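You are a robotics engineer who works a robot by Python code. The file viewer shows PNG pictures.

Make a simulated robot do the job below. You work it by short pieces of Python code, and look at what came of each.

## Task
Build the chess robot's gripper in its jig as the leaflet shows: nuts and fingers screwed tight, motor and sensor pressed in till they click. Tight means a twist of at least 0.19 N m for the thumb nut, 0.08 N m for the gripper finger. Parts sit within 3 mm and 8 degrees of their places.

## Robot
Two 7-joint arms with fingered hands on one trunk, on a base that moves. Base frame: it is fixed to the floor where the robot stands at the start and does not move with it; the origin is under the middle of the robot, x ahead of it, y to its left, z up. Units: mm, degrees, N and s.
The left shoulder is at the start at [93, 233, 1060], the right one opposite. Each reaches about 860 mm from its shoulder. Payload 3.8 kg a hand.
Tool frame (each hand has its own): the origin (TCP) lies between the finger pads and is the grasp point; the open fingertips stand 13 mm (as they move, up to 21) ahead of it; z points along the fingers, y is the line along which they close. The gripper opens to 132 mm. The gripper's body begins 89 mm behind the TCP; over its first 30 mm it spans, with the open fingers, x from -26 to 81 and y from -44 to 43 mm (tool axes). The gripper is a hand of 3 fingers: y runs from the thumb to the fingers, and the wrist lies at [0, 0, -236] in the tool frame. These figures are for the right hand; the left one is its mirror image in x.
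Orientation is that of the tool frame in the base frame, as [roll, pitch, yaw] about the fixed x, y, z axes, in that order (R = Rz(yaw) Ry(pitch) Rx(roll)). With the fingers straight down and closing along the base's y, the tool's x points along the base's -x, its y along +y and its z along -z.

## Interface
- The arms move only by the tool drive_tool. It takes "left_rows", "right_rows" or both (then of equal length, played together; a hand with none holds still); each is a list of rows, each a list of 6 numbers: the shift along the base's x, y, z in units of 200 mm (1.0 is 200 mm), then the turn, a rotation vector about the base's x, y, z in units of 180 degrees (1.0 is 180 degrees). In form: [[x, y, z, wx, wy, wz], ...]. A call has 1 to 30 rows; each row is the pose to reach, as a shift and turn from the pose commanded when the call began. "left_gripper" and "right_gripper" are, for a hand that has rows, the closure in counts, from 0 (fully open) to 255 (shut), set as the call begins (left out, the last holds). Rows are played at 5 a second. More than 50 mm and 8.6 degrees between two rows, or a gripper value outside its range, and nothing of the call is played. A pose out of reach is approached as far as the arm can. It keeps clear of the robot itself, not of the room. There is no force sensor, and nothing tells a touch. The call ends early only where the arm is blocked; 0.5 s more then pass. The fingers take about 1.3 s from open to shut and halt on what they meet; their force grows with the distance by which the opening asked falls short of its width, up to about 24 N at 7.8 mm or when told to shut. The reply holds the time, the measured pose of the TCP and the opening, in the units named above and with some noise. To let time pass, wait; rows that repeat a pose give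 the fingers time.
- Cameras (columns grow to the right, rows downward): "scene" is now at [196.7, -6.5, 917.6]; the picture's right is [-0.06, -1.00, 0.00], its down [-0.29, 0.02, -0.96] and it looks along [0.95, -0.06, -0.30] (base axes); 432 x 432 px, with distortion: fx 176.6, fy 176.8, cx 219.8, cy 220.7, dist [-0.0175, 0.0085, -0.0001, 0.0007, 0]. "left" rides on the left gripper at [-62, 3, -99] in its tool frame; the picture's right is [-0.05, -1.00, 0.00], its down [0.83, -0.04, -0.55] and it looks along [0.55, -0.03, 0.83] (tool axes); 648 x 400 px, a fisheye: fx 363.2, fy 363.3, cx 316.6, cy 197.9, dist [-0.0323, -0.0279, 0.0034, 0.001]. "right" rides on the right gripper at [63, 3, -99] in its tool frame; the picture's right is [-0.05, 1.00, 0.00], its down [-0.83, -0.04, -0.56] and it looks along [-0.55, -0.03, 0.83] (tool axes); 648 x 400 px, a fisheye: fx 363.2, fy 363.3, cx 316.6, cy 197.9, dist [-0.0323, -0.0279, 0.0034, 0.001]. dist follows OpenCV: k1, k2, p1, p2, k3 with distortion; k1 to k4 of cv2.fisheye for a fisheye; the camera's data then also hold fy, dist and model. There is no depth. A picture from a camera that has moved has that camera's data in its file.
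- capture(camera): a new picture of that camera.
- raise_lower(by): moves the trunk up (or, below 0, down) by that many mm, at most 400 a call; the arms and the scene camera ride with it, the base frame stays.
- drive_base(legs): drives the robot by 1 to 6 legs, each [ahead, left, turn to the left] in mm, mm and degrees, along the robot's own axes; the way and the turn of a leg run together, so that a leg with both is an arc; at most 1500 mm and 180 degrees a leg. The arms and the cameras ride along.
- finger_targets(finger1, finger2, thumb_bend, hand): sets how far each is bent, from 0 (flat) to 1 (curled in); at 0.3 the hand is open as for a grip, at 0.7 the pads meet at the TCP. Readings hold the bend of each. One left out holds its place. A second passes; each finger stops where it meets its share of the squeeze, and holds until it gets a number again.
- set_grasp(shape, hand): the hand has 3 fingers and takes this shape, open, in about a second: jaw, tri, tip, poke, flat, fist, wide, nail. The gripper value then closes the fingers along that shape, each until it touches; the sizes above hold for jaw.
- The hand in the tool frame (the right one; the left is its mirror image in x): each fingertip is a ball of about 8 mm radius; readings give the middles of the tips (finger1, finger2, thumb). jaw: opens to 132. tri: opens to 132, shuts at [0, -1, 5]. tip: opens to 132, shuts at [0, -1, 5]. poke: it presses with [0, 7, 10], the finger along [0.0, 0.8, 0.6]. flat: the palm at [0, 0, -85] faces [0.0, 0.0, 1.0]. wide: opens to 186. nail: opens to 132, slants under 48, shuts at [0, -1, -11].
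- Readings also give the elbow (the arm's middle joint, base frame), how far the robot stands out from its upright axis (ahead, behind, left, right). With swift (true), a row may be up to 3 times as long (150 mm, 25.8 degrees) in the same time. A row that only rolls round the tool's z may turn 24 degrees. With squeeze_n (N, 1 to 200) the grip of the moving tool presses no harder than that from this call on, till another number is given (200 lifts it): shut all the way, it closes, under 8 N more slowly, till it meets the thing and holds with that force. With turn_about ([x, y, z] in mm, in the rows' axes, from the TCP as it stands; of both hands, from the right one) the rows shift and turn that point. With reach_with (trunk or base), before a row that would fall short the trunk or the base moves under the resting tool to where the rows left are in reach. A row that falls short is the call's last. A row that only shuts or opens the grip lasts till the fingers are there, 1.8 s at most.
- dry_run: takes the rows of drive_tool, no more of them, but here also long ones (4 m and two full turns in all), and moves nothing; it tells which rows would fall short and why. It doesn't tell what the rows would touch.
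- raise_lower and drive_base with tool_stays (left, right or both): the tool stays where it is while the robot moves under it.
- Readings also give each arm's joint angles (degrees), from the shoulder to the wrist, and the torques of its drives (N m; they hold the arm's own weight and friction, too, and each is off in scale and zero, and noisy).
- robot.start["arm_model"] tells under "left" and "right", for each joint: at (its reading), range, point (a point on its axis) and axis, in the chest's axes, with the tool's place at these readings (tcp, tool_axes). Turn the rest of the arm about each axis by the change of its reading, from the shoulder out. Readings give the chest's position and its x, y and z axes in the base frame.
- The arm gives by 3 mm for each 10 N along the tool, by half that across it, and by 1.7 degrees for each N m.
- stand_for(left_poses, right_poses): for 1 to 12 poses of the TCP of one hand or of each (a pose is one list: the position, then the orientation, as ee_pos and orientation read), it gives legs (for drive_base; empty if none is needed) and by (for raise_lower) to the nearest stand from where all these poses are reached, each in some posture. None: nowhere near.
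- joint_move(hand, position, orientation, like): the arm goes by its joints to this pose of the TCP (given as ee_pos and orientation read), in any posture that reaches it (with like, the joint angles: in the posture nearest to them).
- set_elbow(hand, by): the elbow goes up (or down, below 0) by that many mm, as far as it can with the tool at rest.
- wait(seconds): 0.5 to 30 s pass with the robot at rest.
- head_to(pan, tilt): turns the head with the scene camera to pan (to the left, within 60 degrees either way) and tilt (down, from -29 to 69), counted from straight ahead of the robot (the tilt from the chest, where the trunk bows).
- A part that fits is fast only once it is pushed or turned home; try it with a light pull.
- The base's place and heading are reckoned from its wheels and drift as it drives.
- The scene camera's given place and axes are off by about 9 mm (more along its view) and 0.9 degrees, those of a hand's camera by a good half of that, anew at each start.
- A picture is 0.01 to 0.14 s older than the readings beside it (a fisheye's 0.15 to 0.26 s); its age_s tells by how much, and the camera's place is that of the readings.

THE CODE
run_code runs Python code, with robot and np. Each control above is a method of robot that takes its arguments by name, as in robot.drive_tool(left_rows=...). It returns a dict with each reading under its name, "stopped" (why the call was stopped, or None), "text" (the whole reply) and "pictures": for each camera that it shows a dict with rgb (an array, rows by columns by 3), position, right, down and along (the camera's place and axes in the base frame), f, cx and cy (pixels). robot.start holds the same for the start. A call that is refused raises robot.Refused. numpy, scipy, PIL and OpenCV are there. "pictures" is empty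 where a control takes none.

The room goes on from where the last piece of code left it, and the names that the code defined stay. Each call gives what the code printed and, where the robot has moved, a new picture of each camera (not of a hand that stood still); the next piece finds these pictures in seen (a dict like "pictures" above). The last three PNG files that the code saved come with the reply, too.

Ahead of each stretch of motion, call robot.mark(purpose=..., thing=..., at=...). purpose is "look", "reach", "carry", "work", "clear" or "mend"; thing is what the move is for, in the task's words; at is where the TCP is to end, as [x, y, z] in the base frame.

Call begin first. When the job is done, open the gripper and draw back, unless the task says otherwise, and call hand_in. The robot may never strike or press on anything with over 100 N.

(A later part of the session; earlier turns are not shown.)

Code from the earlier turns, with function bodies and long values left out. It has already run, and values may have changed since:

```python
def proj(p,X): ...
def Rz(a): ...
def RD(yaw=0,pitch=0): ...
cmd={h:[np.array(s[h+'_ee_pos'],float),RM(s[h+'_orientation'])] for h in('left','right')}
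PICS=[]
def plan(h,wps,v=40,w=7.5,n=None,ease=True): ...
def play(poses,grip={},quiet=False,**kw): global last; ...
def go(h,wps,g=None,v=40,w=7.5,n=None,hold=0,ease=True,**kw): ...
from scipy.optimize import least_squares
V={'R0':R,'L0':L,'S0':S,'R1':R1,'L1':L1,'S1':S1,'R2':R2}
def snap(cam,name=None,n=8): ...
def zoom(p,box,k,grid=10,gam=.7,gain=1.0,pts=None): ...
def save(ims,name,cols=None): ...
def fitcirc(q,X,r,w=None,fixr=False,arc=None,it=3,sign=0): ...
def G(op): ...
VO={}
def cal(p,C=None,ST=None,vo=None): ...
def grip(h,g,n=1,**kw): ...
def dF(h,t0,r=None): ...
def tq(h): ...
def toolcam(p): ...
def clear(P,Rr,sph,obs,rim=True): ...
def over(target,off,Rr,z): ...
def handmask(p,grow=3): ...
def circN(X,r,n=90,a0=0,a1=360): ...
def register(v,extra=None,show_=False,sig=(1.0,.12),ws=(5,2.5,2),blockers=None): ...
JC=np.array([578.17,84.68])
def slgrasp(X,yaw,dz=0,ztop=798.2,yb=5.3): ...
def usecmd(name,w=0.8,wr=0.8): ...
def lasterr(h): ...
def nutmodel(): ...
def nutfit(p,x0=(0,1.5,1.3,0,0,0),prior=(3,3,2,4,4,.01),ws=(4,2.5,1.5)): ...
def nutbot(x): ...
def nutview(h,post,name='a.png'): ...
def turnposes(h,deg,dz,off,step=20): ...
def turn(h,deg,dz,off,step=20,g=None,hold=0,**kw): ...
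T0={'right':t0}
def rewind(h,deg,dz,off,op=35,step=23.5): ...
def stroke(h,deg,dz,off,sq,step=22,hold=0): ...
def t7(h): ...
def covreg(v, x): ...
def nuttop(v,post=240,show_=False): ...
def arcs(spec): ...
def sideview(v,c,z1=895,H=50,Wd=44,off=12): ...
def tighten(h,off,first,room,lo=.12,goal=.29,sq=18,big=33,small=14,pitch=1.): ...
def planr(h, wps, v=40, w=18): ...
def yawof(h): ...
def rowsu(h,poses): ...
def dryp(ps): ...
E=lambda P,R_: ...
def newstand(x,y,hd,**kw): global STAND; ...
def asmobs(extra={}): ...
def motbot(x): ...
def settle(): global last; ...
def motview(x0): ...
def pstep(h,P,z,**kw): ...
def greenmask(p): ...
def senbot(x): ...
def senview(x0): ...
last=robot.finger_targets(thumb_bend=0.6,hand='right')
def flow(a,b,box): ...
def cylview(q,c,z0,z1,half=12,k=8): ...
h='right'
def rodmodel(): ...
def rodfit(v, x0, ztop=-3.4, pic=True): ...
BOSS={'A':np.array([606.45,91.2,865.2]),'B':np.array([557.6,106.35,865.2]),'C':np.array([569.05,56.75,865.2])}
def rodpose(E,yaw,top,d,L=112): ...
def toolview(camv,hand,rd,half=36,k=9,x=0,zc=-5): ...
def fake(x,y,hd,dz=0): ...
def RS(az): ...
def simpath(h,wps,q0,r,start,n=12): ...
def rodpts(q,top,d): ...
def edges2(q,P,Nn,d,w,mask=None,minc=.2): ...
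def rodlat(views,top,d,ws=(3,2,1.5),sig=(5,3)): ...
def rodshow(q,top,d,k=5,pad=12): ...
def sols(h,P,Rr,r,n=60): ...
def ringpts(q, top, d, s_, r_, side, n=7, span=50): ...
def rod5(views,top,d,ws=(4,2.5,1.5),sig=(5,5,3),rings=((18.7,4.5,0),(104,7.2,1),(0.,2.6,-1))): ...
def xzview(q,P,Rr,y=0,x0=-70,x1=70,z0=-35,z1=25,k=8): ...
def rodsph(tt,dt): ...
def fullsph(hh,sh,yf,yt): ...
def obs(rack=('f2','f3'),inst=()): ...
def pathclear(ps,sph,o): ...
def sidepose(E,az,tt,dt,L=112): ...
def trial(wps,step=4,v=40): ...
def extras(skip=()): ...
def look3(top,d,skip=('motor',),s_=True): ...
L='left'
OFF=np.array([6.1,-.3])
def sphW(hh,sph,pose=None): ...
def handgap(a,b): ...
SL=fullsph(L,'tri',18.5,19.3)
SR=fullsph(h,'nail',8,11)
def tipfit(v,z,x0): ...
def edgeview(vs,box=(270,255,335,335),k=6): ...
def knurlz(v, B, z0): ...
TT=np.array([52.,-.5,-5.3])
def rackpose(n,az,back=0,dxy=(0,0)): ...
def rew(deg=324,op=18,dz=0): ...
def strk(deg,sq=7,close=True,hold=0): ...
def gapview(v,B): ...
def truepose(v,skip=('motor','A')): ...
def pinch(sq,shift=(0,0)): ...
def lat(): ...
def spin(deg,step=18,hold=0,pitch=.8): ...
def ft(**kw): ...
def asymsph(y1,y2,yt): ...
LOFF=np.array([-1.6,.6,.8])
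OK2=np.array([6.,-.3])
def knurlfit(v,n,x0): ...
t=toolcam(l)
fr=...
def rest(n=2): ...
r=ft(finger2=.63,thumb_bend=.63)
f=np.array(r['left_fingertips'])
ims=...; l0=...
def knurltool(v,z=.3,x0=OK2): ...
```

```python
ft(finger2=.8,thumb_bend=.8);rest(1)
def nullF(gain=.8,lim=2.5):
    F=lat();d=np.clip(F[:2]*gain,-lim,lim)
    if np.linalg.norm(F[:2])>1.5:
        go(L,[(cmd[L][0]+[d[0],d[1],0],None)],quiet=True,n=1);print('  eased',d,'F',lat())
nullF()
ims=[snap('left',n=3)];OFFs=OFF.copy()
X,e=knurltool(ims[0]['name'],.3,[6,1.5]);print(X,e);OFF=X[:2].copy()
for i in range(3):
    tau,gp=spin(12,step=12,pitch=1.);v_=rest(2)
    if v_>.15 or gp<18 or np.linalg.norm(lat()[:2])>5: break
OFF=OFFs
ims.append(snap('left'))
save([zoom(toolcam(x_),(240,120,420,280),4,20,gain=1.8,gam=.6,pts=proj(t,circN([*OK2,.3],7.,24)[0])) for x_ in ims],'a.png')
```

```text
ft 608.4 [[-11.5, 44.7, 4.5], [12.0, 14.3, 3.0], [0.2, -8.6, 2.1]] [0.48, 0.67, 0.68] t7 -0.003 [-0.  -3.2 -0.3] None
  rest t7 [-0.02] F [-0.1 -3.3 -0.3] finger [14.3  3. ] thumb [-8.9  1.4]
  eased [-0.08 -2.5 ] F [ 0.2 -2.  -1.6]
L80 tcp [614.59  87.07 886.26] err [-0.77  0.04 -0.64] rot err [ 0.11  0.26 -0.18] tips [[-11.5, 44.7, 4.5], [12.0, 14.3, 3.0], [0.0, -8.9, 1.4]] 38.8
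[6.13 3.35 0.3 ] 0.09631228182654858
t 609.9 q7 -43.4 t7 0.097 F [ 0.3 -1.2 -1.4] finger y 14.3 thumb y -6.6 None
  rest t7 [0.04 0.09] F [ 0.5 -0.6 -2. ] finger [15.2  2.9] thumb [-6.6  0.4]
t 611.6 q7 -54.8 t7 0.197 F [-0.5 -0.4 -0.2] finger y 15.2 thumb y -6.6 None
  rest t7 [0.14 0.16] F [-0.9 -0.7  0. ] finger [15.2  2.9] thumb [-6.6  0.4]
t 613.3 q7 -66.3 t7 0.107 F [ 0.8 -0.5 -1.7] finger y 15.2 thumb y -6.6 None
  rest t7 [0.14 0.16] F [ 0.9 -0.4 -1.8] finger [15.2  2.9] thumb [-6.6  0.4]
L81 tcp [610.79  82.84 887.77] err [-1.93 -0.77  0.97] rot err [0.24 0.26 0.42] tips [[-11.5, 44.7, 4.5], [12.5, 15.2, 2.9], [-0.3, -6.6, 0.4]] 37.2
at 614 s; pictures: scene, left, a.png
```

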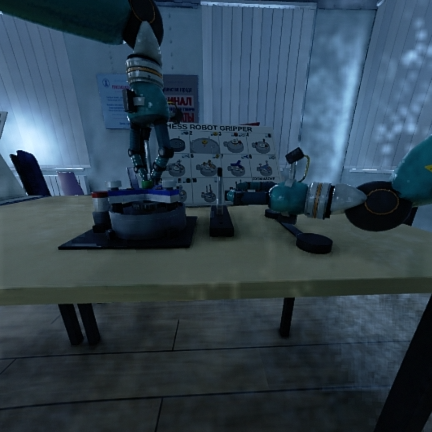

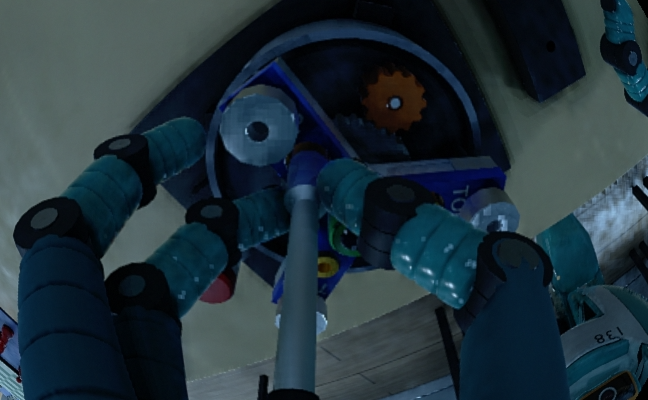

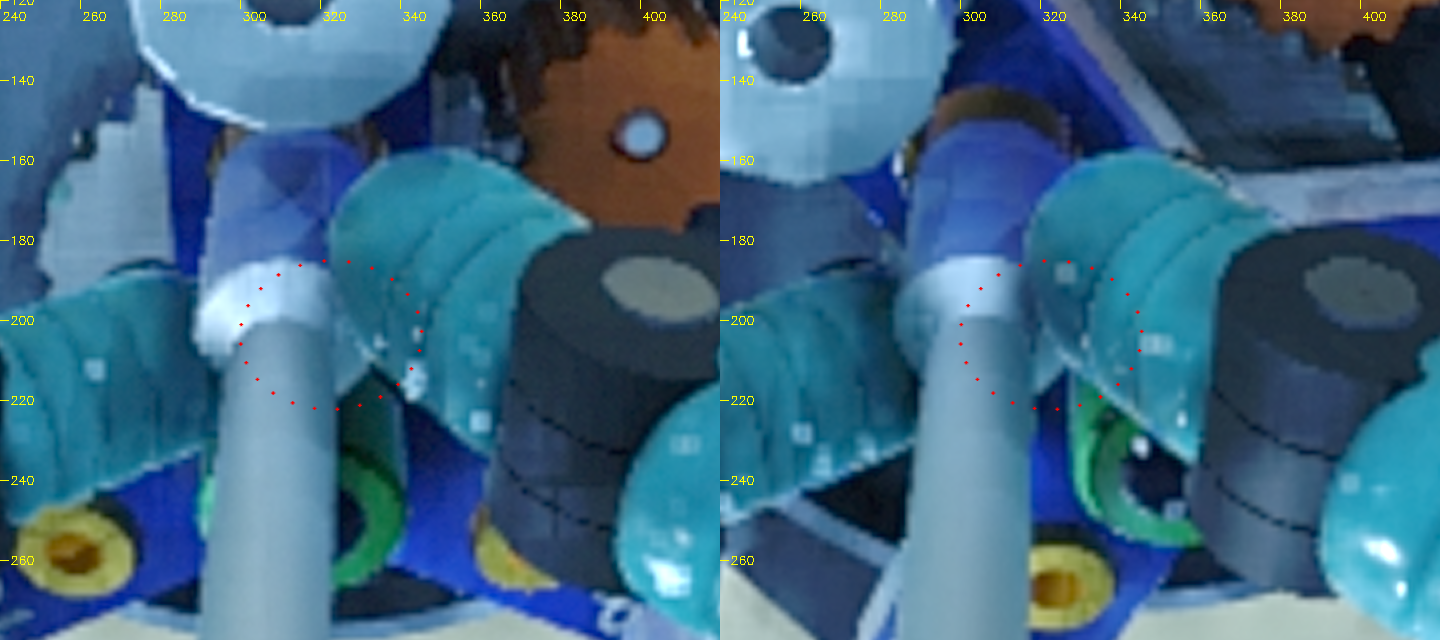

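```python
PROF=np.array([(5,4.65),(8,4.65),(12,4.65),(16,4.65)]+[(s_,4.0) for s_ in range(23,76,4)]+[(s_,7.0) for s_ in range(84,103,3)])
def rodtool(v,x0,show_=True):
    t=toolcam(V[v]);m=handmask(V[v],1);x=np.r_[x0,0.,1.];n_=len(PROF)
    def model(x):
        d=np.array([-1,x[3],0.]);d/=np.linalg.norm(d);top=x[:3]-54*(d-[-1,0,0]);C=top+PROF[:,:1]*d;P,N=rodpts(t,top,d);P=np.vstack([C,C])+(P-np.vstack([C,C]))*x[4];Tn=np.tile(d,(len(P),1))
        for rg in((18.7,4.65,0),(81.5,7.0,0),(0,2.7,0)):
            p_,t_=ringpts(t,top,d,*rg,n=9,span=45);P=np.vstack([P,p_]);N=np.vstack([N,np.tile(d,(len(p_),1))]);Tn=np.vstack([Tn,t_])
        return P,N,Tn,top,d
    for w in(4,2.5,1.5):
        e=edges2(t,*model(x)[:3],w,m,minc=.15)
        o=least_squares(lambda y:np.r_[((proj(t,model(y)[0])-e[0])*e[1]).sum(1)[e[2]],.02*(y[:3]-x0),.5*(y[4]-1)],x,loss='cauchy',f_scale=.4);x=o.x
    print(v,x,'n',e[2].sum(),'med',np.median(np.abs(o.fun)).round(2));return x,zoom(t,(245,10,335,330),3,20,gain=1.7,gam=.6,pts=proj(t,model(x)[0]))
o1=rodtool('R121',[54,-1,-5.3]);o0=rodtool('R118',[54,0,-5.]);o2=rodtool('R136',TT+[0,0,32])
save([o1[1],o0[1],o2[1]],'a.png')
robot.mark(purpose='clear',thing='gripper finger',at=[515,157,1000])
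r=ft(finger2=.6,thumb_bend=.6);f=np.array(r['left_fingertips']);print(f)
```

```text
R121 [54.23 -0.95 -5.   -0.    0.97] n 52 med 0.23
R118 [53.48  0.31 -4.79  0.    1.03] n 67 med 0.06
R136 [50.37 -0.61 29.54  0.    0.98] n 77 med 0.06
ft 615.4 [[-11.5, 44.7, 4.5], [12.2, 25.0, 4.4], [-0.1, -24.9, 4.8]] [0.48, 0.6, 0.6] t7 -0.013 [0.1 0.1 1. ] None
[[-11.5  44.7   4.5]
 [ 12.2  25.    4.4]
 [ -0.1 -24.9   4.8]]
at 615 s; pictures: scene, left, a.png
```

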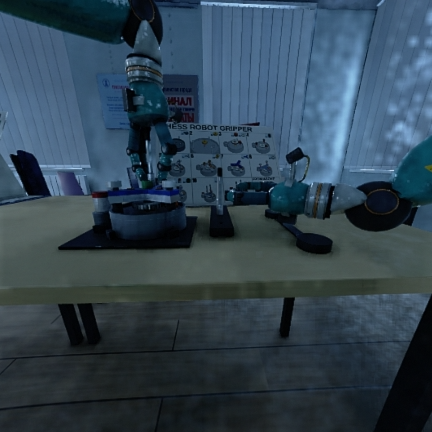

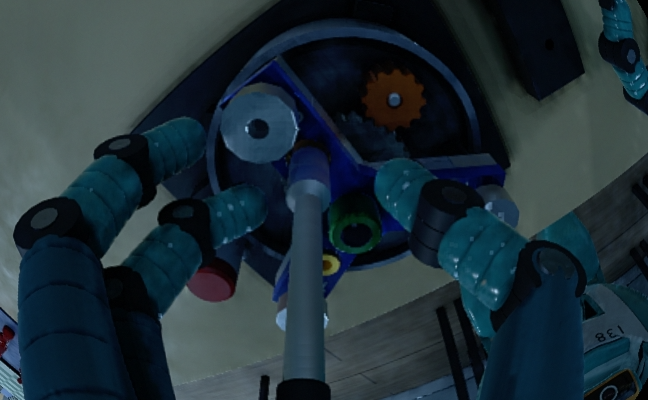

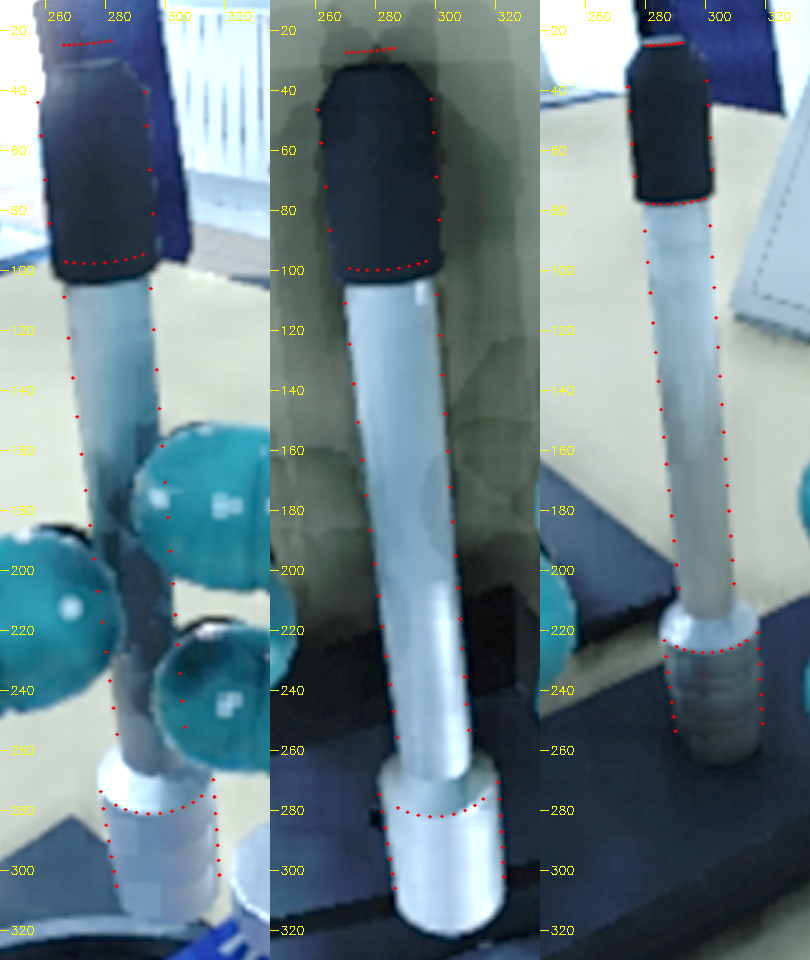

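```python
o1=rodtool('R121',[52.4,-1,-3.]);o0=rodtool('R118',[52.4,0,-3.]);HELD=o1[0][:3].copy()
x2=o2[0];P0,R0=cmd[h];Pg2=P0+R0.apply([x2[0]-51.5,x2[1]+.3,x2[2]-o0[0][2]]);print(Pg2-P0)
psR=plan(h,[(Pg2,None)],n=6)
B=BOSS['B'];PLv=np.r_[(B+66*Rz(128).apply([1,0,0]))[:2],1000.]-LOFF*[1,1,0]
Pl=cmd[L][0].copy();y0=yawof(L);print(y0)
up=plan(L,[(Pl+cmd[L][1].apply([0,2,0])+[0,0,25],None),(Pl+cmd[L][1].apply([0,2,0])+[0,0,108],None)],v=24)
sv=cmd[L];cmd[L]=list(up[-1]);rest_=planr(L,[(PLv,128-y0)],v=30,w=20);cmd[L]=sv
psL=up+rest_;SLa=np.vstack([asymsph(45,25,25),fullsph(L,'tri',25,25)[-9:]])
print(len(psL),[clear(P_,R_,SLa[:-9],obs(inst='A')) for P_,R_ in psL])
psR=psR+[psR[-1]]*(len(psL)-len(psR))
if dryp({h:psR,L:psL}):
    robot.mark(purpose='reach',thing='gripper finger',at=Pg2.tolist())
    r=play({h:psR,L:psL},swift=True);print(r['right_fingertips'],r['left_fingertips'])
    p=snap('right');o3=rodtool(p['name'],[51.5,-.3,o0[0][2]]);T0[h]=tq(h)
    save([o1[1],o0[1],o3[1]],'a.png')
```

```text
R121 [52.55 -1.14 -3.47 -0.    0.99] n 62 med 0.18
R118 [52.22  0.2  -3.75  0.    1.04] n 75 med 0.19
[13.26 30.54 -1.13]
-27.0
17 [(5.3, 'nutA'), (10.6, 'FA'), (10.6, 'FA'), (10.6, 'FA'), (10.6, 'FA'), (12.5, 'FA'), (15.7, 'FA'), (16.9, 'FA'), (14.5, 'FA'), (11.1, 'FA'), (7.8, 'FA'), (16.6, 'FA'), (28.3, 'FA'), (46.1, 'FA'), (67.9, 'FA'), (88.2, 'FA'), (94.8, 'FA')]
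every row is in reach
t 619.4 stopped None
  right [663.3, -36.1, 850.2] [-53.8, -89.7, -60.4] open 20.7 q [115.3, 63.7, -120.1, 112.1, -71.2, -48.2, -111.7] err [0.76 1.35 1.33]
  left [516.6, 158.4, 1000.6] [179.8, 0.1, -51.9] open 55.4 q [145.7, 76.3, -90.4, 104.2, -62.1, 95.5, 84.7] err [-1.97  0.64  0.6 ]
[[12.9, 18.7, -10.1], [-12.0, 18.7, -11.9], [0.0, -20.3, -12.2]] [[-11.5, 44.7, 4.5], [12.2, 25.0, 4.4], [-0.1, -24.9, 4.8]]
R137 tcp [661.   -37.04 848.5 ] err [-1.55  0.41 -0.37] rot err [ 0.17  0.12 -0.16] tips [[12.9, 18.7, -10.1], [-12.0, 18.7, -11.9], [0.0, -20.3, -12.2]] 20.7
R137 [51.71  0.07 -5.57 -0.    1.  ] n 76 med 0.23
at 619 s; pictures: scene, right, left, a.png
```

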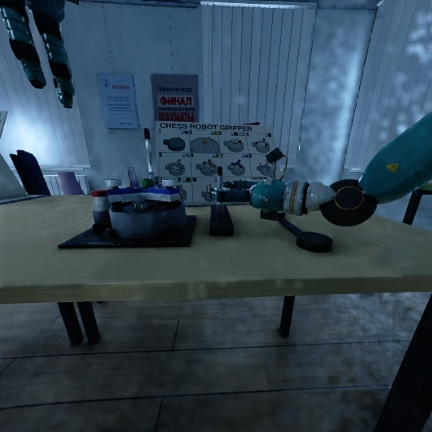

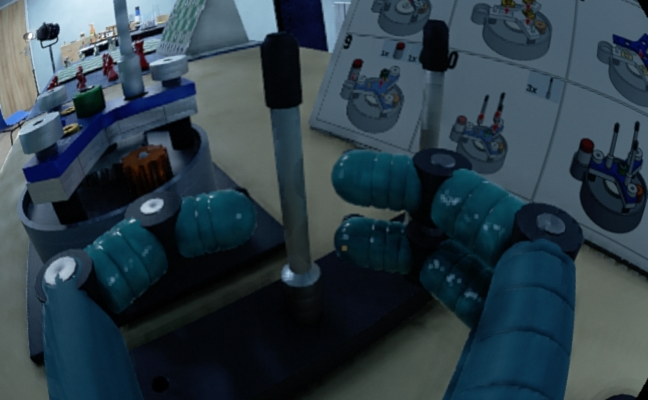

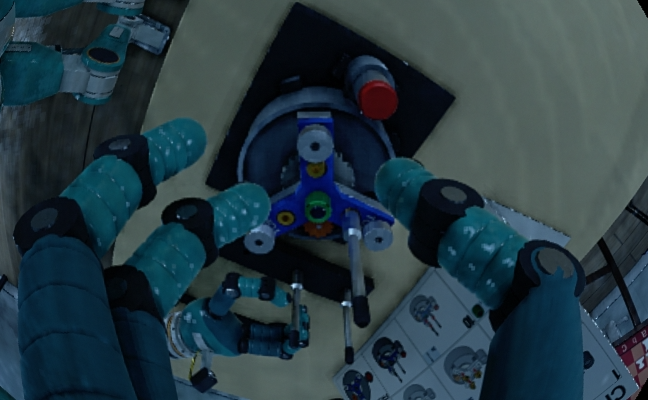

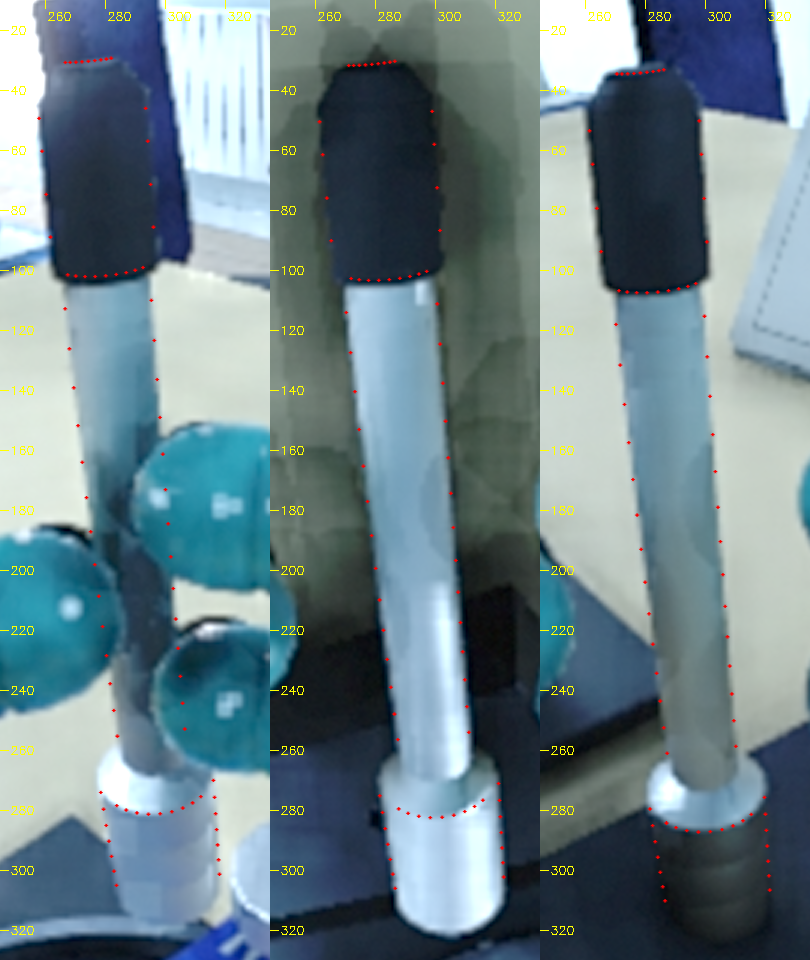

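```python
P0,R0=cmd[h];P=P0+R0.apply([0,.9,-1.6])
r=play({h:[(P,R0)]},quiet=True);r=grip(h,255,1,squeeze_n=8,quiet=True);print(r['right_fingertips'],r['right_bend']);T0[h]=tq(h)
robot.mark(purpose='carry',thing='gripper finger',at=(P+[0,0,24]).tolist())
r=play({h:[(P+[0,0,z],R0) for z in(2,6,12,19,24,24,24)]},quiet=True);print(r['right_fingertips'],dF(h,T0[h]))
p=snap('right');o3=rodtool(p['name'],[51.7,-1,-3.8]);tt=o3[0][:3].copy();dt=np.array([-1,o3[0][3],0.]);dt/=np.linalg.norm(dt)
save([o3[1]],'a.png')
# the left's full turn at B and C with the neighbours standing
for n,inst in(('B','A'),('C','AB')):
    print(n,[min(clear(over(BOSS[n],OFF,RD(y),z_),RD(y),np.vstack([asymsph(a,b,c)]),{k:v for k,v in obs(inst=inst).items() if k[0]=='F'},rim=False) for y in range(0,360,6)) for a,b,c,z_ in((3,9.5,9.5,965),(17,17,18,965),(15,15,16,965),(17,17,18,968))])
```

```text
[[11.6, 8.1, -10.6], [-12.8, 8.8, -10.6], [-0.1, -11.4, -12.1]] [0.74, 0.74, 0.88]
[[11.8, 6.8, -9.8], [-12.8, 8.8, -10.6], [0.5, -11.0, -11.4]] -0.3152109540662058
R138 tcp [660.9  -37.71 874.55] err [-1.82  1.57  1.68] rot err [ 0.32  0.1  -0.21] tips [[11.8, 6.8, -9.8], [-12.8, 8.8, -10.6], [0.5, -11.0, -11.4]] 0.3
R138 [51.95 -0.98 -2.91 -0.    1.  ] n 62 med 0.23
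B [(6.6, 'FA'), (-1.0, 'FA'), (0.6, 'FA'), (-0.0, 'FA')]
C [(6.3, 'FA'), (-1.2, 'FA'), (0.3, 'FA'), (-0.3, 'FA')]
at 623 s; pictures: scene, right, a.png
```

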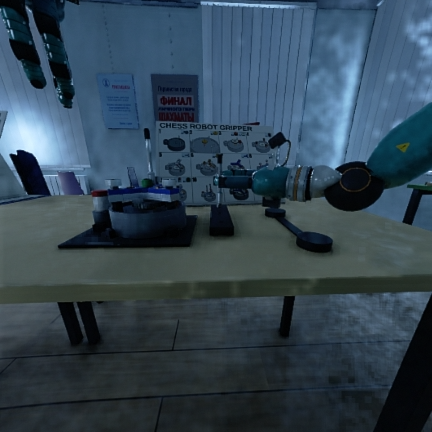

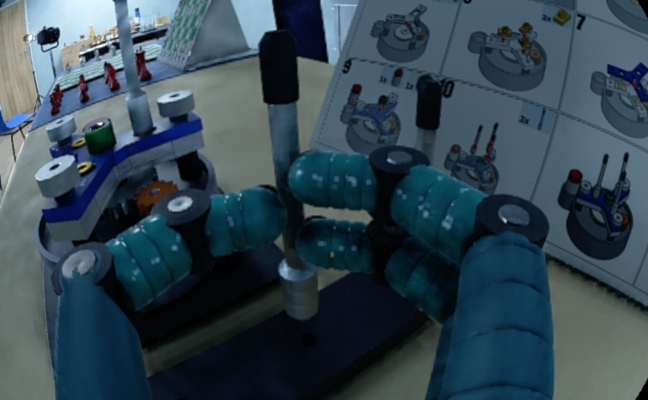

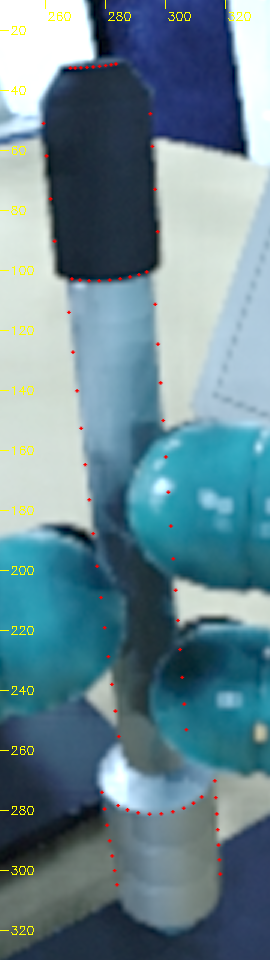

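```python
l=snap('left');print(truepose(l['name'],skip=('motor','A')));ql=cal(l)
for n in 'BC':
    X,r_,e=fitcirc(ql,BOSS[n],6.8,w=1.5);print(n,X,r_,e)
    if e<.2 and abs(r_-6.8)<.5: BOSS[n]=X
B=BOSS['B'];ROFF=np.array([-2.7,2.,0]);AZ=62
def sp(E,az): 
    P,Rr=sidepose(E,az,tt,dt);return P-ROFF,Rr
wps=[sp([655,-36,880],66),sp([622,-5,893],65),sp([566,62,894],63),sp([B[0],B[1]-.5,888],AZ),sp([B[0],B[1],869.7],AZ)]
ps=plan(h,wps,v=26);ps+=[ps[-1]]*2
sph=np.vstack([fullsph(h,'nail',8,11),rodsph(tt,dt)]);o=obs(rack=('f3',),inst='A')
print(len(ps),[clear(P_+ROFF,R_,sph,o) for P_,R_ in ps]);print([handgap(sphW(L,SLa),sphW(h,sph,b)) for b in ps][-5:])
print(np.round([P_+R_.apply(tt+112*dt)+ROFF for P_,R_ in ps]))
dryp({h:ps})
```

```text
L82 tcp [515.18 159.54 999.63] err [-3.39  1.78 -0.37] rot err [-0.03  0.13  0.18] tips [[-11.5, 44.7, 4.5], [12.2, 25.0, 4.4], [-0.1, -24.9, 4.8]] 55.4
L82 reg [-3.38  3.16  2.41  0.09 -0.04 -0.54] n 301 med px 0.26
[-4.29  3.04  2.3 ]
B [558.34 105.62 865.2 ] 6.849675771083847 0.10346285447991566
C [568.88  56.39 865.2 ] 6.859015121369139 0.08436905412165088
14 [(42.3, 'f3'), (42.3, 'f3'), (46.4, 'f3'), (53.4, 'f3'), (64.6, 'nutC'), (41.5, 'nutC'), (20.3, 'nutC'), (13.9, 'nutC'), (18.0, 'sensor'), (16.5, 'sensor'), (10.6, 'nutB'), (3.5, 'bossB'), (3.5, 'bossB'), (3.5, 'bossB')]
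[38.9, 42.5, 50.9, 50.9, 50.9]
[[657. -39. 824.]
 [657. -39. 853.]
 [656. -37. 874.]
 [649. -31. 886.]
 [628. -11. 892.]
 [609.   8. 893.]
 [590.  26. 894.]
 [574.  46. 894.]
 [564.  68. 894.]
 [559.  98. 891.]
 [558. 106. 880.]
 [558. 106. 870.]
 [558. 106. 870.]
 [558. 106. 870.]]
every row is in reach
at 623 s; pictures: scene
```

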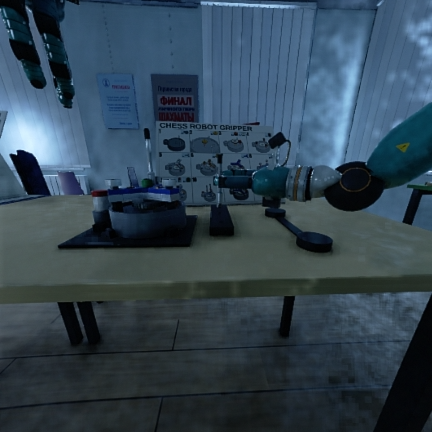

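```python
ROFF=np.array([-3.6,3.2,0]);LOFF=np.array([-4.,2.9,1.])
wps=[sp([655,-36,880],66),sp([622,-5,893],65),sp([566,62,894],63),sp([B[0],B[1]-.5,888],AZ),sp([B[0],B[1],869.7],AZ)]
ps=plan(h,wps,v=24);ps+=[ps[-1]]*2
robot.mark(purpose='carry',thing='gripper finger',at=ps[-1][0].tolist())
r=play({h:ps});T0[h]=tq(h);print(r['right_fingertips'])
def look3(top,d,skip=('motor',)):
    p=snap('right');l=snap('left');prev='S%d'%max(int(k[1:]) for k in V if k[0]=='S');s=snap('scene')
    for v,of in ((p['name'],ROFF),(l['name'],LOFF)):
        usecmd(v,w=.8,wr=.8);V[v]['position']=V[v]['position']+of;register(v,extra=extras(skip)+[circN([*JC[:2],878.2],10.4,30)+(0,)],sig=(2,.15),ws=(5,3,2,1.5))
    VO[s['name']]=VO.get(prev,VO['S65']).copy();register(s['name'],sig=(3,.1),ws=(3,2,1.5))
    qr,ql,qs=cal(p),cal(l),cal(s)
    t2,d2=rod5([(qr,handmask(p)),(ql,handmask(l)),(qs,None)],top,d,ws=(3,2,1.5));print('top',t2,'tilt%',d2[:2]*100,'end',t2+112*d2)
    return t2,d2,qr,ql,qs
t2,d2,qr,ql,qs=look3(np.array([B[0],B[1],981.7]),np.array([0,0,-1.]),('motor','A','B'))
save([rodshow(qr,t2,d2,3,30),rodshow(ql,t2,d2,6,25),rodshow(qs,t2,d2,12,8)],'a.png')
save([cylview(q_,B,855,900,half=16,k=16) for q_ in(qr,ql,qs)],'b.png')
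```

```text
t 626.1 stopped None
  right [562.9, 104.5, 929.3] [29.9, -89.7, -147.8] open 0.2 q [131.2, 41.4, -115.0, 123.9, -27.5, -65.2, -138.5] err [-1.48  0.09 -0.45]
[[11.8, 6.8, -9.8], [-11.6, 7.2, -10.7], [0.5, -11.0, -11.4]]
R139 tcp [561.07 105.6  932.12] err [-3.32  1.19  2.36] rot err [0.29 0.03 0.22] tips [[11.8, 6.8, -9.8], [-11.6, 7.2, -10.7], [0.5, -11.0, -11.4]] 0.2
L83 tcp [515.25 159.13 999.96] err [-3.32  1.37 -0.04] rot err [-0.04  0.1   0.18] tips [[-11.5, 44.7, 4.5], [12.2, 25.0, 4.4], [-0.1, -24.9, 4.8]] 55.4
S68
R139 reg [-2.44 -0.04  2.25 -0.23 -0.67 -0.93] n 111 med px 0.27
L83 reg [ 0.55  0.85  2.29 -0.06 -0.07 -0.57] n 255 med px 0.27
S68 reg [-2.56  0.72 -0.05  0.   -0.11  0.01] n 131 med px 0.26
n [48, 71, 64] med 0.29
top [558.25 106.19 983.96] tilt% [ 0.12 -0.87] end [558.39 105.21 871.97]
at 626 s; pictures: scene, right, a.png, b.png
```

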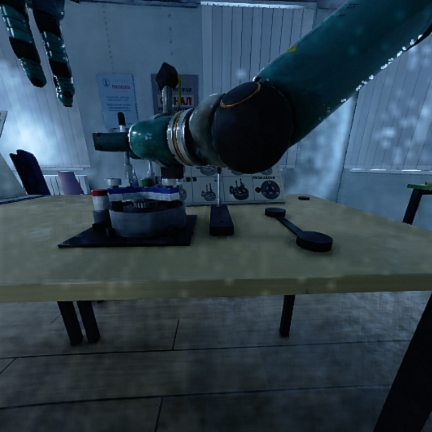

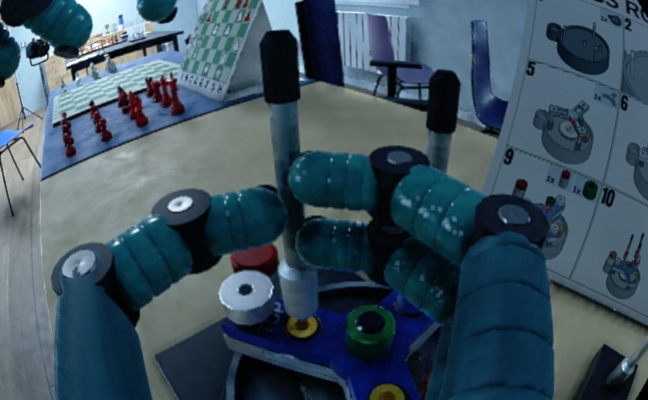

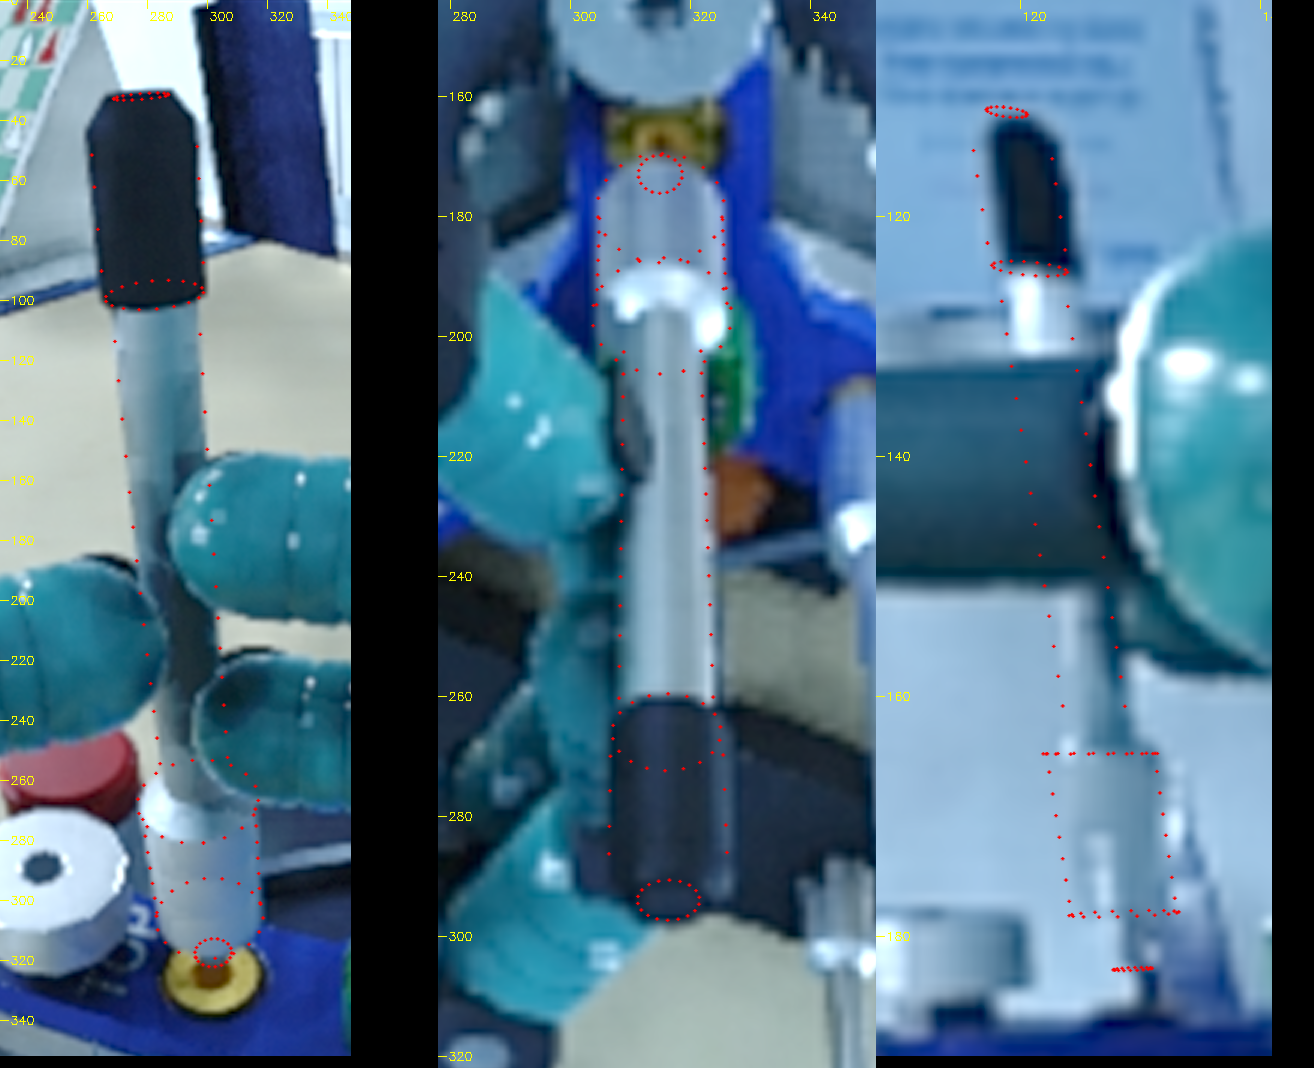

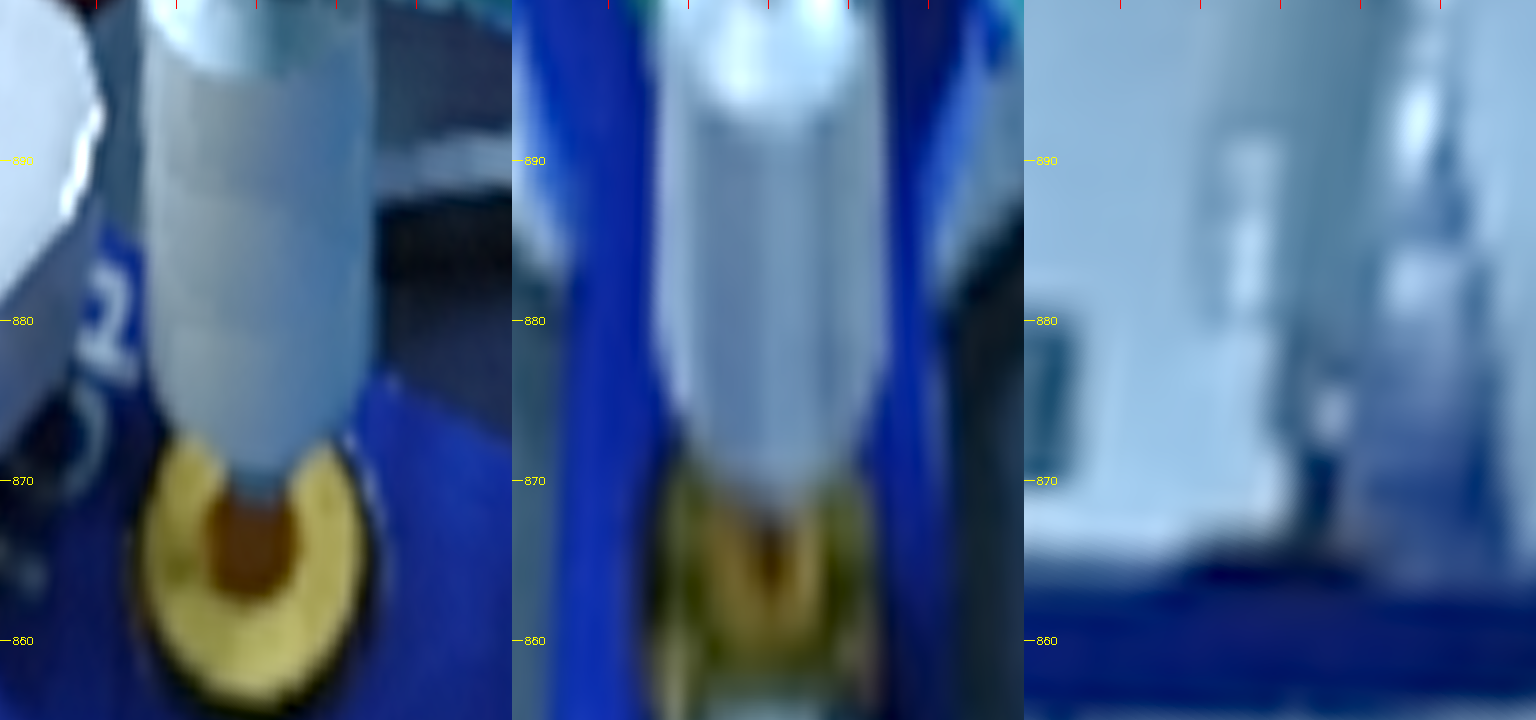

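```python
P=cmd[h][0]+[-.24,.6,0];z0=P[2];print(z0)
robot.mark(purpose='carry',thing='gripper finger',at=[P[0],P[1],z0-9])
go(h,[(P+[0,0,-2.5],None)],quiet=True,n=1,ease=False);T0[h]=tq(h)
for dz in (5.5,7.5,9,10,11):
    f,z=pstep(h,P,z0-dz)
    if f>1.6: break
settle();print(dF(h,T0[h]))
t2,d2,qr,ql,qs=look3(t2+[-.24,.6,-dz-1.5],d2,('motor','A','B'))
save([cylview(q_,B,855,900,half=16,k=16) for q_ in(qr,ql,qs)],'b.png')
```

```text
929.7540770547527
cmd 924.3 F -1.1 read z 925.2 cam z 925.0 xy [-0.18  0.95] open 0.2 None
cmd 922.3 F 0.1 read z 923.8 cam z 921.6 xy [1.12 0.15] open 0.2 None
cmd 920.8 F -0.1 read z 922.5 cam z 922.6 xy [-0.08 -0.45] open 0.2 None
cmd 919.8 F -1.0 read z 920.6 cam z 921.2 xy [ 0.42 -0.65] open 0.2 None
cmd 918.8 F 1.2 read z 920.5 cam z 920.7 xy [ 0.42 -0.55] open 0.2 None
2.0154169191163147
R140 tcp [562.74 106.19 920.62] err [-1.4   1.18  1.87] rot err [ 0.32 -0.05 -0.22] tips [[11.8, 6.8, -9.8], [-11.6, 7.2, -10.7], [0.5, -11.0, -11.4]] 0.2
L84 tcp [515.1  159.16 999.63] err [-3.47  1.4  -0.37] rot err [-0.02  0.12  0.18] tips [[-11.5, 44.7, 4.5], [12.2, 25.0, 4.4], [-0.1, -24.9, 4.8]] 55.4
S69
R140 reg [-3.56 -0.63  2.23 -0.06 -0.64 -1.38] n 82 med px 0.24
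L84 reg [ 0.79  0.08  1.66  0.11  0.   -0.52] n 257 med px 0.25
S69 reg [-4.34  0.45 -1.55 -0.01 -0.44  0.01] n 136 med px 0.28
n [48, 69, 68] med 0.29
top [557.94 106.07 972.92] tilt% [ 0.17 -0.32] end [558.13 105.71 860.93]
at 630 s; pictures: scene, right, b.png
```

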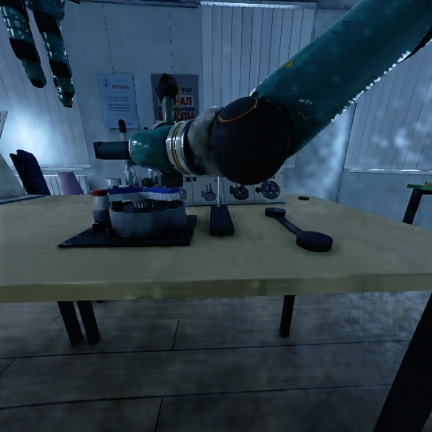

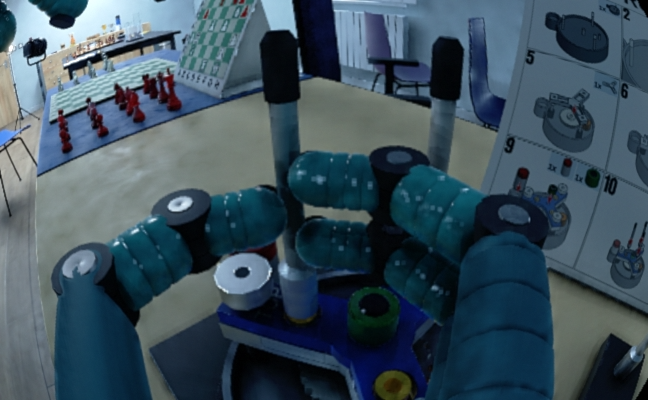

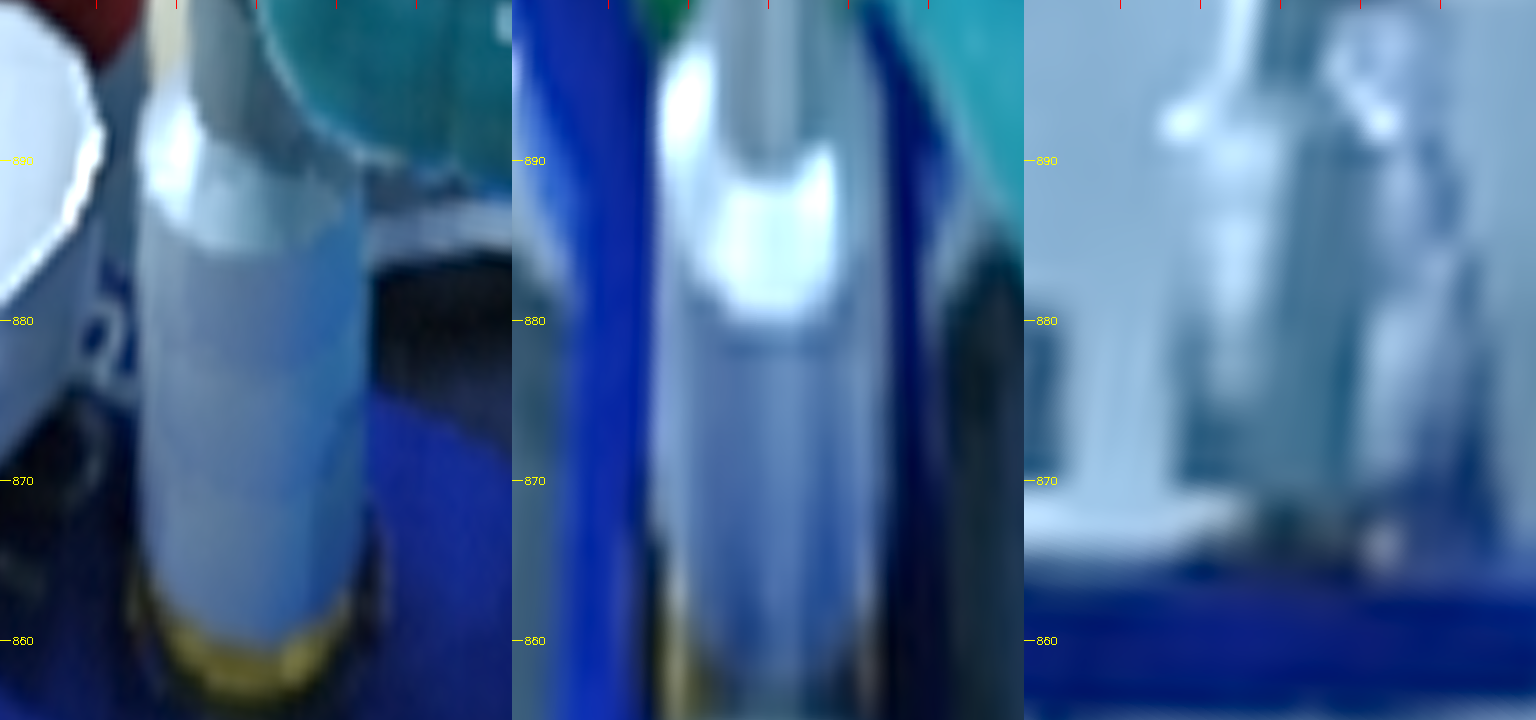

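```python
OFF=np.array([6.1,-.3]);TOP=np.array([558.,106.,972.7]);Y0=202
PLh=over(TOP,OFF,RD(Y0),993)-LOFF*[1,1,0];y0=yawof(L)
ps=planr(L,[(PLh+[-4,6,6],(Y0-y0)*.78),(PLh,Y0-y0)],v=25,w=14);ps+=[ps[-1]]*2
print([handgap(sphW(L,SL,p_),sphW(h,SR)) for p_ in ps],[handgap(sphW(L,SL,(over(TOP,OFF,RD(y),969)-LOFF*[1,1,0],RD(y))),sphW(h,SR)) for y in range(205,-130,-30)])
robot.mark(purpose='reach',thing='gripper finger',at=[PLh[0],PLh[1],969])
r=play({L:ps},{L:G(22)},swift=True,squeeze_n=10);print(r['left_fingertips'])
l=snap('left');t=toolcam(l);zt=993+.7-TOP[2]
X,e=tipfit(l['name'],zt,OFF);print(X,e)
save([zoom(t,(220,20,440,260),4,20,gain=1.8,gam=.6,pts=proj(t,np.vstack([circN(X,4.65,20)[0],[[*OFF,zt]]])))],'a.png')
```

```text
[63.3, 58.6, 52.5, 47.5, 41.3, 40.0, 40.3, 40.3, 40.3] [16.7, 16.9, 19.3, 22.0, 23.5, 19.3, 16.2, 16.4, 18.9, 20.3, 15.9, 17.2]
t 631.5 stopped None
  left [555.0, 102.2, 993.3] [179.9, -0.1, 22.1] open 22.1 q [151.3, 64.2, -100.1, 96.7, -58.7, 88.2, 159.5] err [-1.46  1.66  0.3 ]
[[-11.7, 19.3, 5.1], [11.2, 19.1, 4.7], [-0.6, -20.2, 4.4]]
L85 tcp [553.96 100.67 992.42] err [-2.49  0.13 -0.58] rot err [-0.21 -0.22  0.08] tips [[-11.7, 19.3, 5.1], [11.2, 19.1, 4.7], [-0.6, -20.2, 4.4]] 22.1
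[ 6.18 -1.17 23.4 ] 0.04179230990202898
at 632 s; pictures: scene, left, a.png
```

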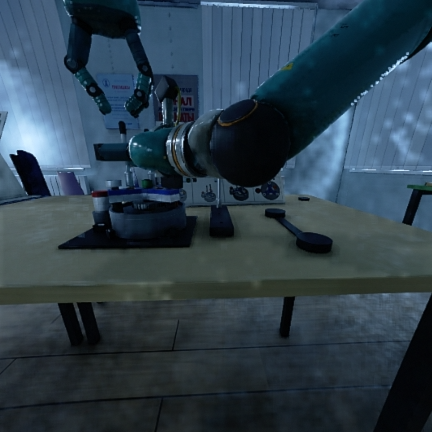

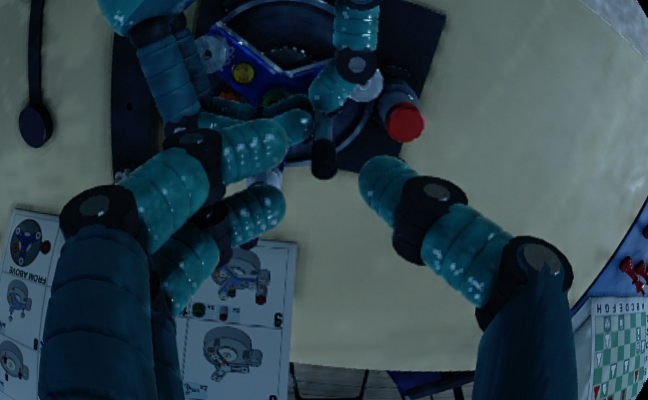

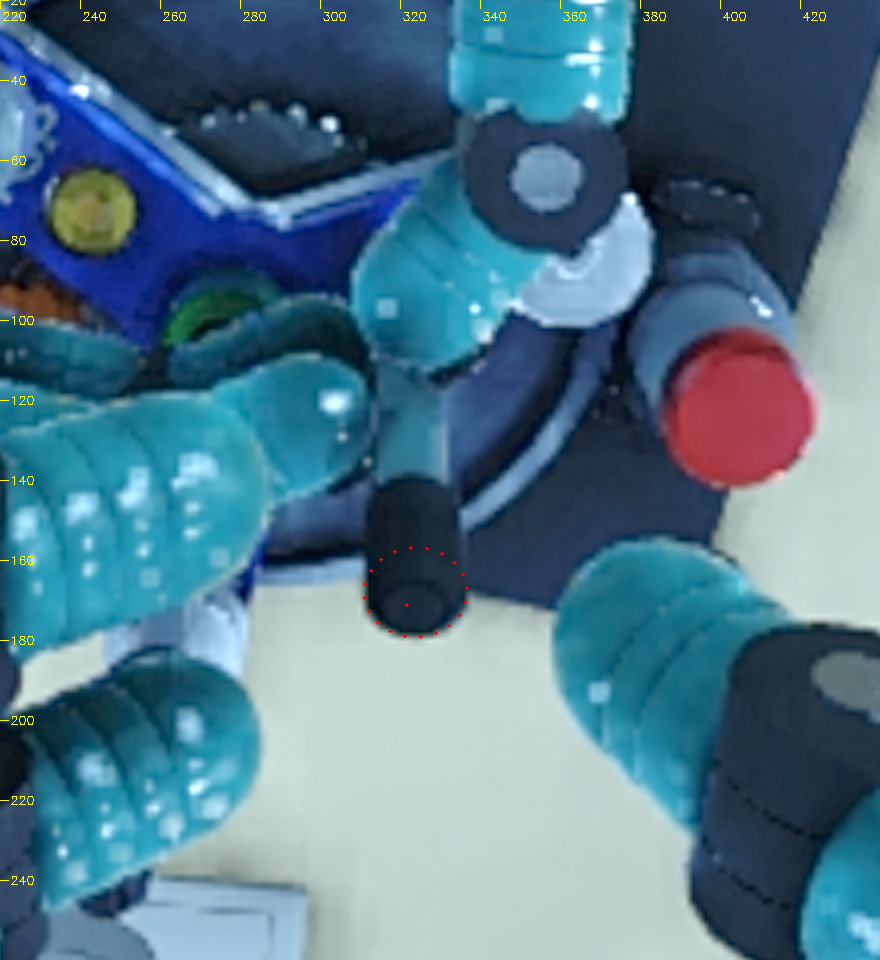

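```python
def handover(X,zg=969.):
    P0,R0=cmd[L];P=P0+R0.apply([X[0]-OFF[0]+.2,X[1]-OFF[1]-.1,0]);P[2]=zg
    go(L,[(P+[0,0,12],None),(P,None)],v=10,hold=1,quiet=True);T0[L]=tq(L)
    robot.mark(purpose='work',thing='gripper finger',at=P.tolist())
    r=play({L:[tuple(cmd[L])]},{L:255},squeeze_n=10,quiet=True);print('pinch',r['left_fingertips'],lat())
    r=play({h:[(cmd[h][0]+[0,0,1],cmd[h][1])]*2,L:[(P+[0,0,-.5],cmd[L][1]),(P+[0,0,-1.],cmd[L][1])]},{h:G(9)},quiet=True);print(r['left_fingertips'],r['right_fingertips'],lat())
    f=np.array(r['left_fingertips']);return f[1,1]-f[2,1]
gp=handover(X);ims=[snap('left',n=3)]
if gp>16.5:
    tau,gp=spin(100,step=20,pitch=1.)
    if gp>16.5: tau,gp=spin(220,step=20,pitch=1.,hold=2)
ims.append(snap('left'));p=snap('right')
save([zoom(toolcam(x_),(260,120,400,260),4,20,gain=1.8,gam=.6,pts=proj(t,circN([*OFF,-4.2+2.4],4.65,20)[0])) for x_ in ims]+[zoom(cal(V[v]),(270,250,335,335),5,20,gain=1.5,gam=.6) for v in('R140',p['name'])],'a.png')
```

```text
pinch [[-11.9, 4.1, 3.0], [12.6, 12.6, 6.4], [-0.4, -8.1, 4.1]] [ 0.2  0.8 -0.5]
[[-11.9, 3.7, 2.7], [12.6, 12.6, 6.4], [0.3, -6.8, 3.6]] [[11.6, 11.5, -10.1], [-11.9, 12.3, -10.3], [0.6, -13.7, -12.3]] [-0.7 -0.   1.2]
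L86 tcp [555.91 103.31 968.8 ] err [-0.45  1.76  0.8 ] rot err [-0.12 -0.16 -0.05] tips [[-11.9, 3.7, 2.7], [12.6, 12.6, 6.4], [0.3, -6.8, 3.6]] 0.1
t 636.4 q7 61.9 t7 0.057 F [ 0.3 -0.5  0.8] finger y 12.6 thumb y -6.8 None
t 639.1 q7 -152.4 t7 -0.023 F [-0.5 -0.4 -1. ] finger y 10.6 thumb y -6.8 None
L87 tcp [558.84  99.74 967.97] err [-0.46  1.16  0.86] rot err [-0.02 -0.41 -0.09] tips [[-11.5, 1.8, 3.4], [12.3, 10.6, 5.2], [0.3, -6.8, 3.6]] 0.1
R141 tcp [562.93 105.16 920.89] err [-1.22  0.15  1.14] rot err [ 0.22 -0.08 -0.26] tips [[11.6, 11.5, -10.1], [-11.9, 12.3, -10.3], [0.6, -13.7, -12.3]] 7.1
at 639 s; pictures: scene, right, left
```

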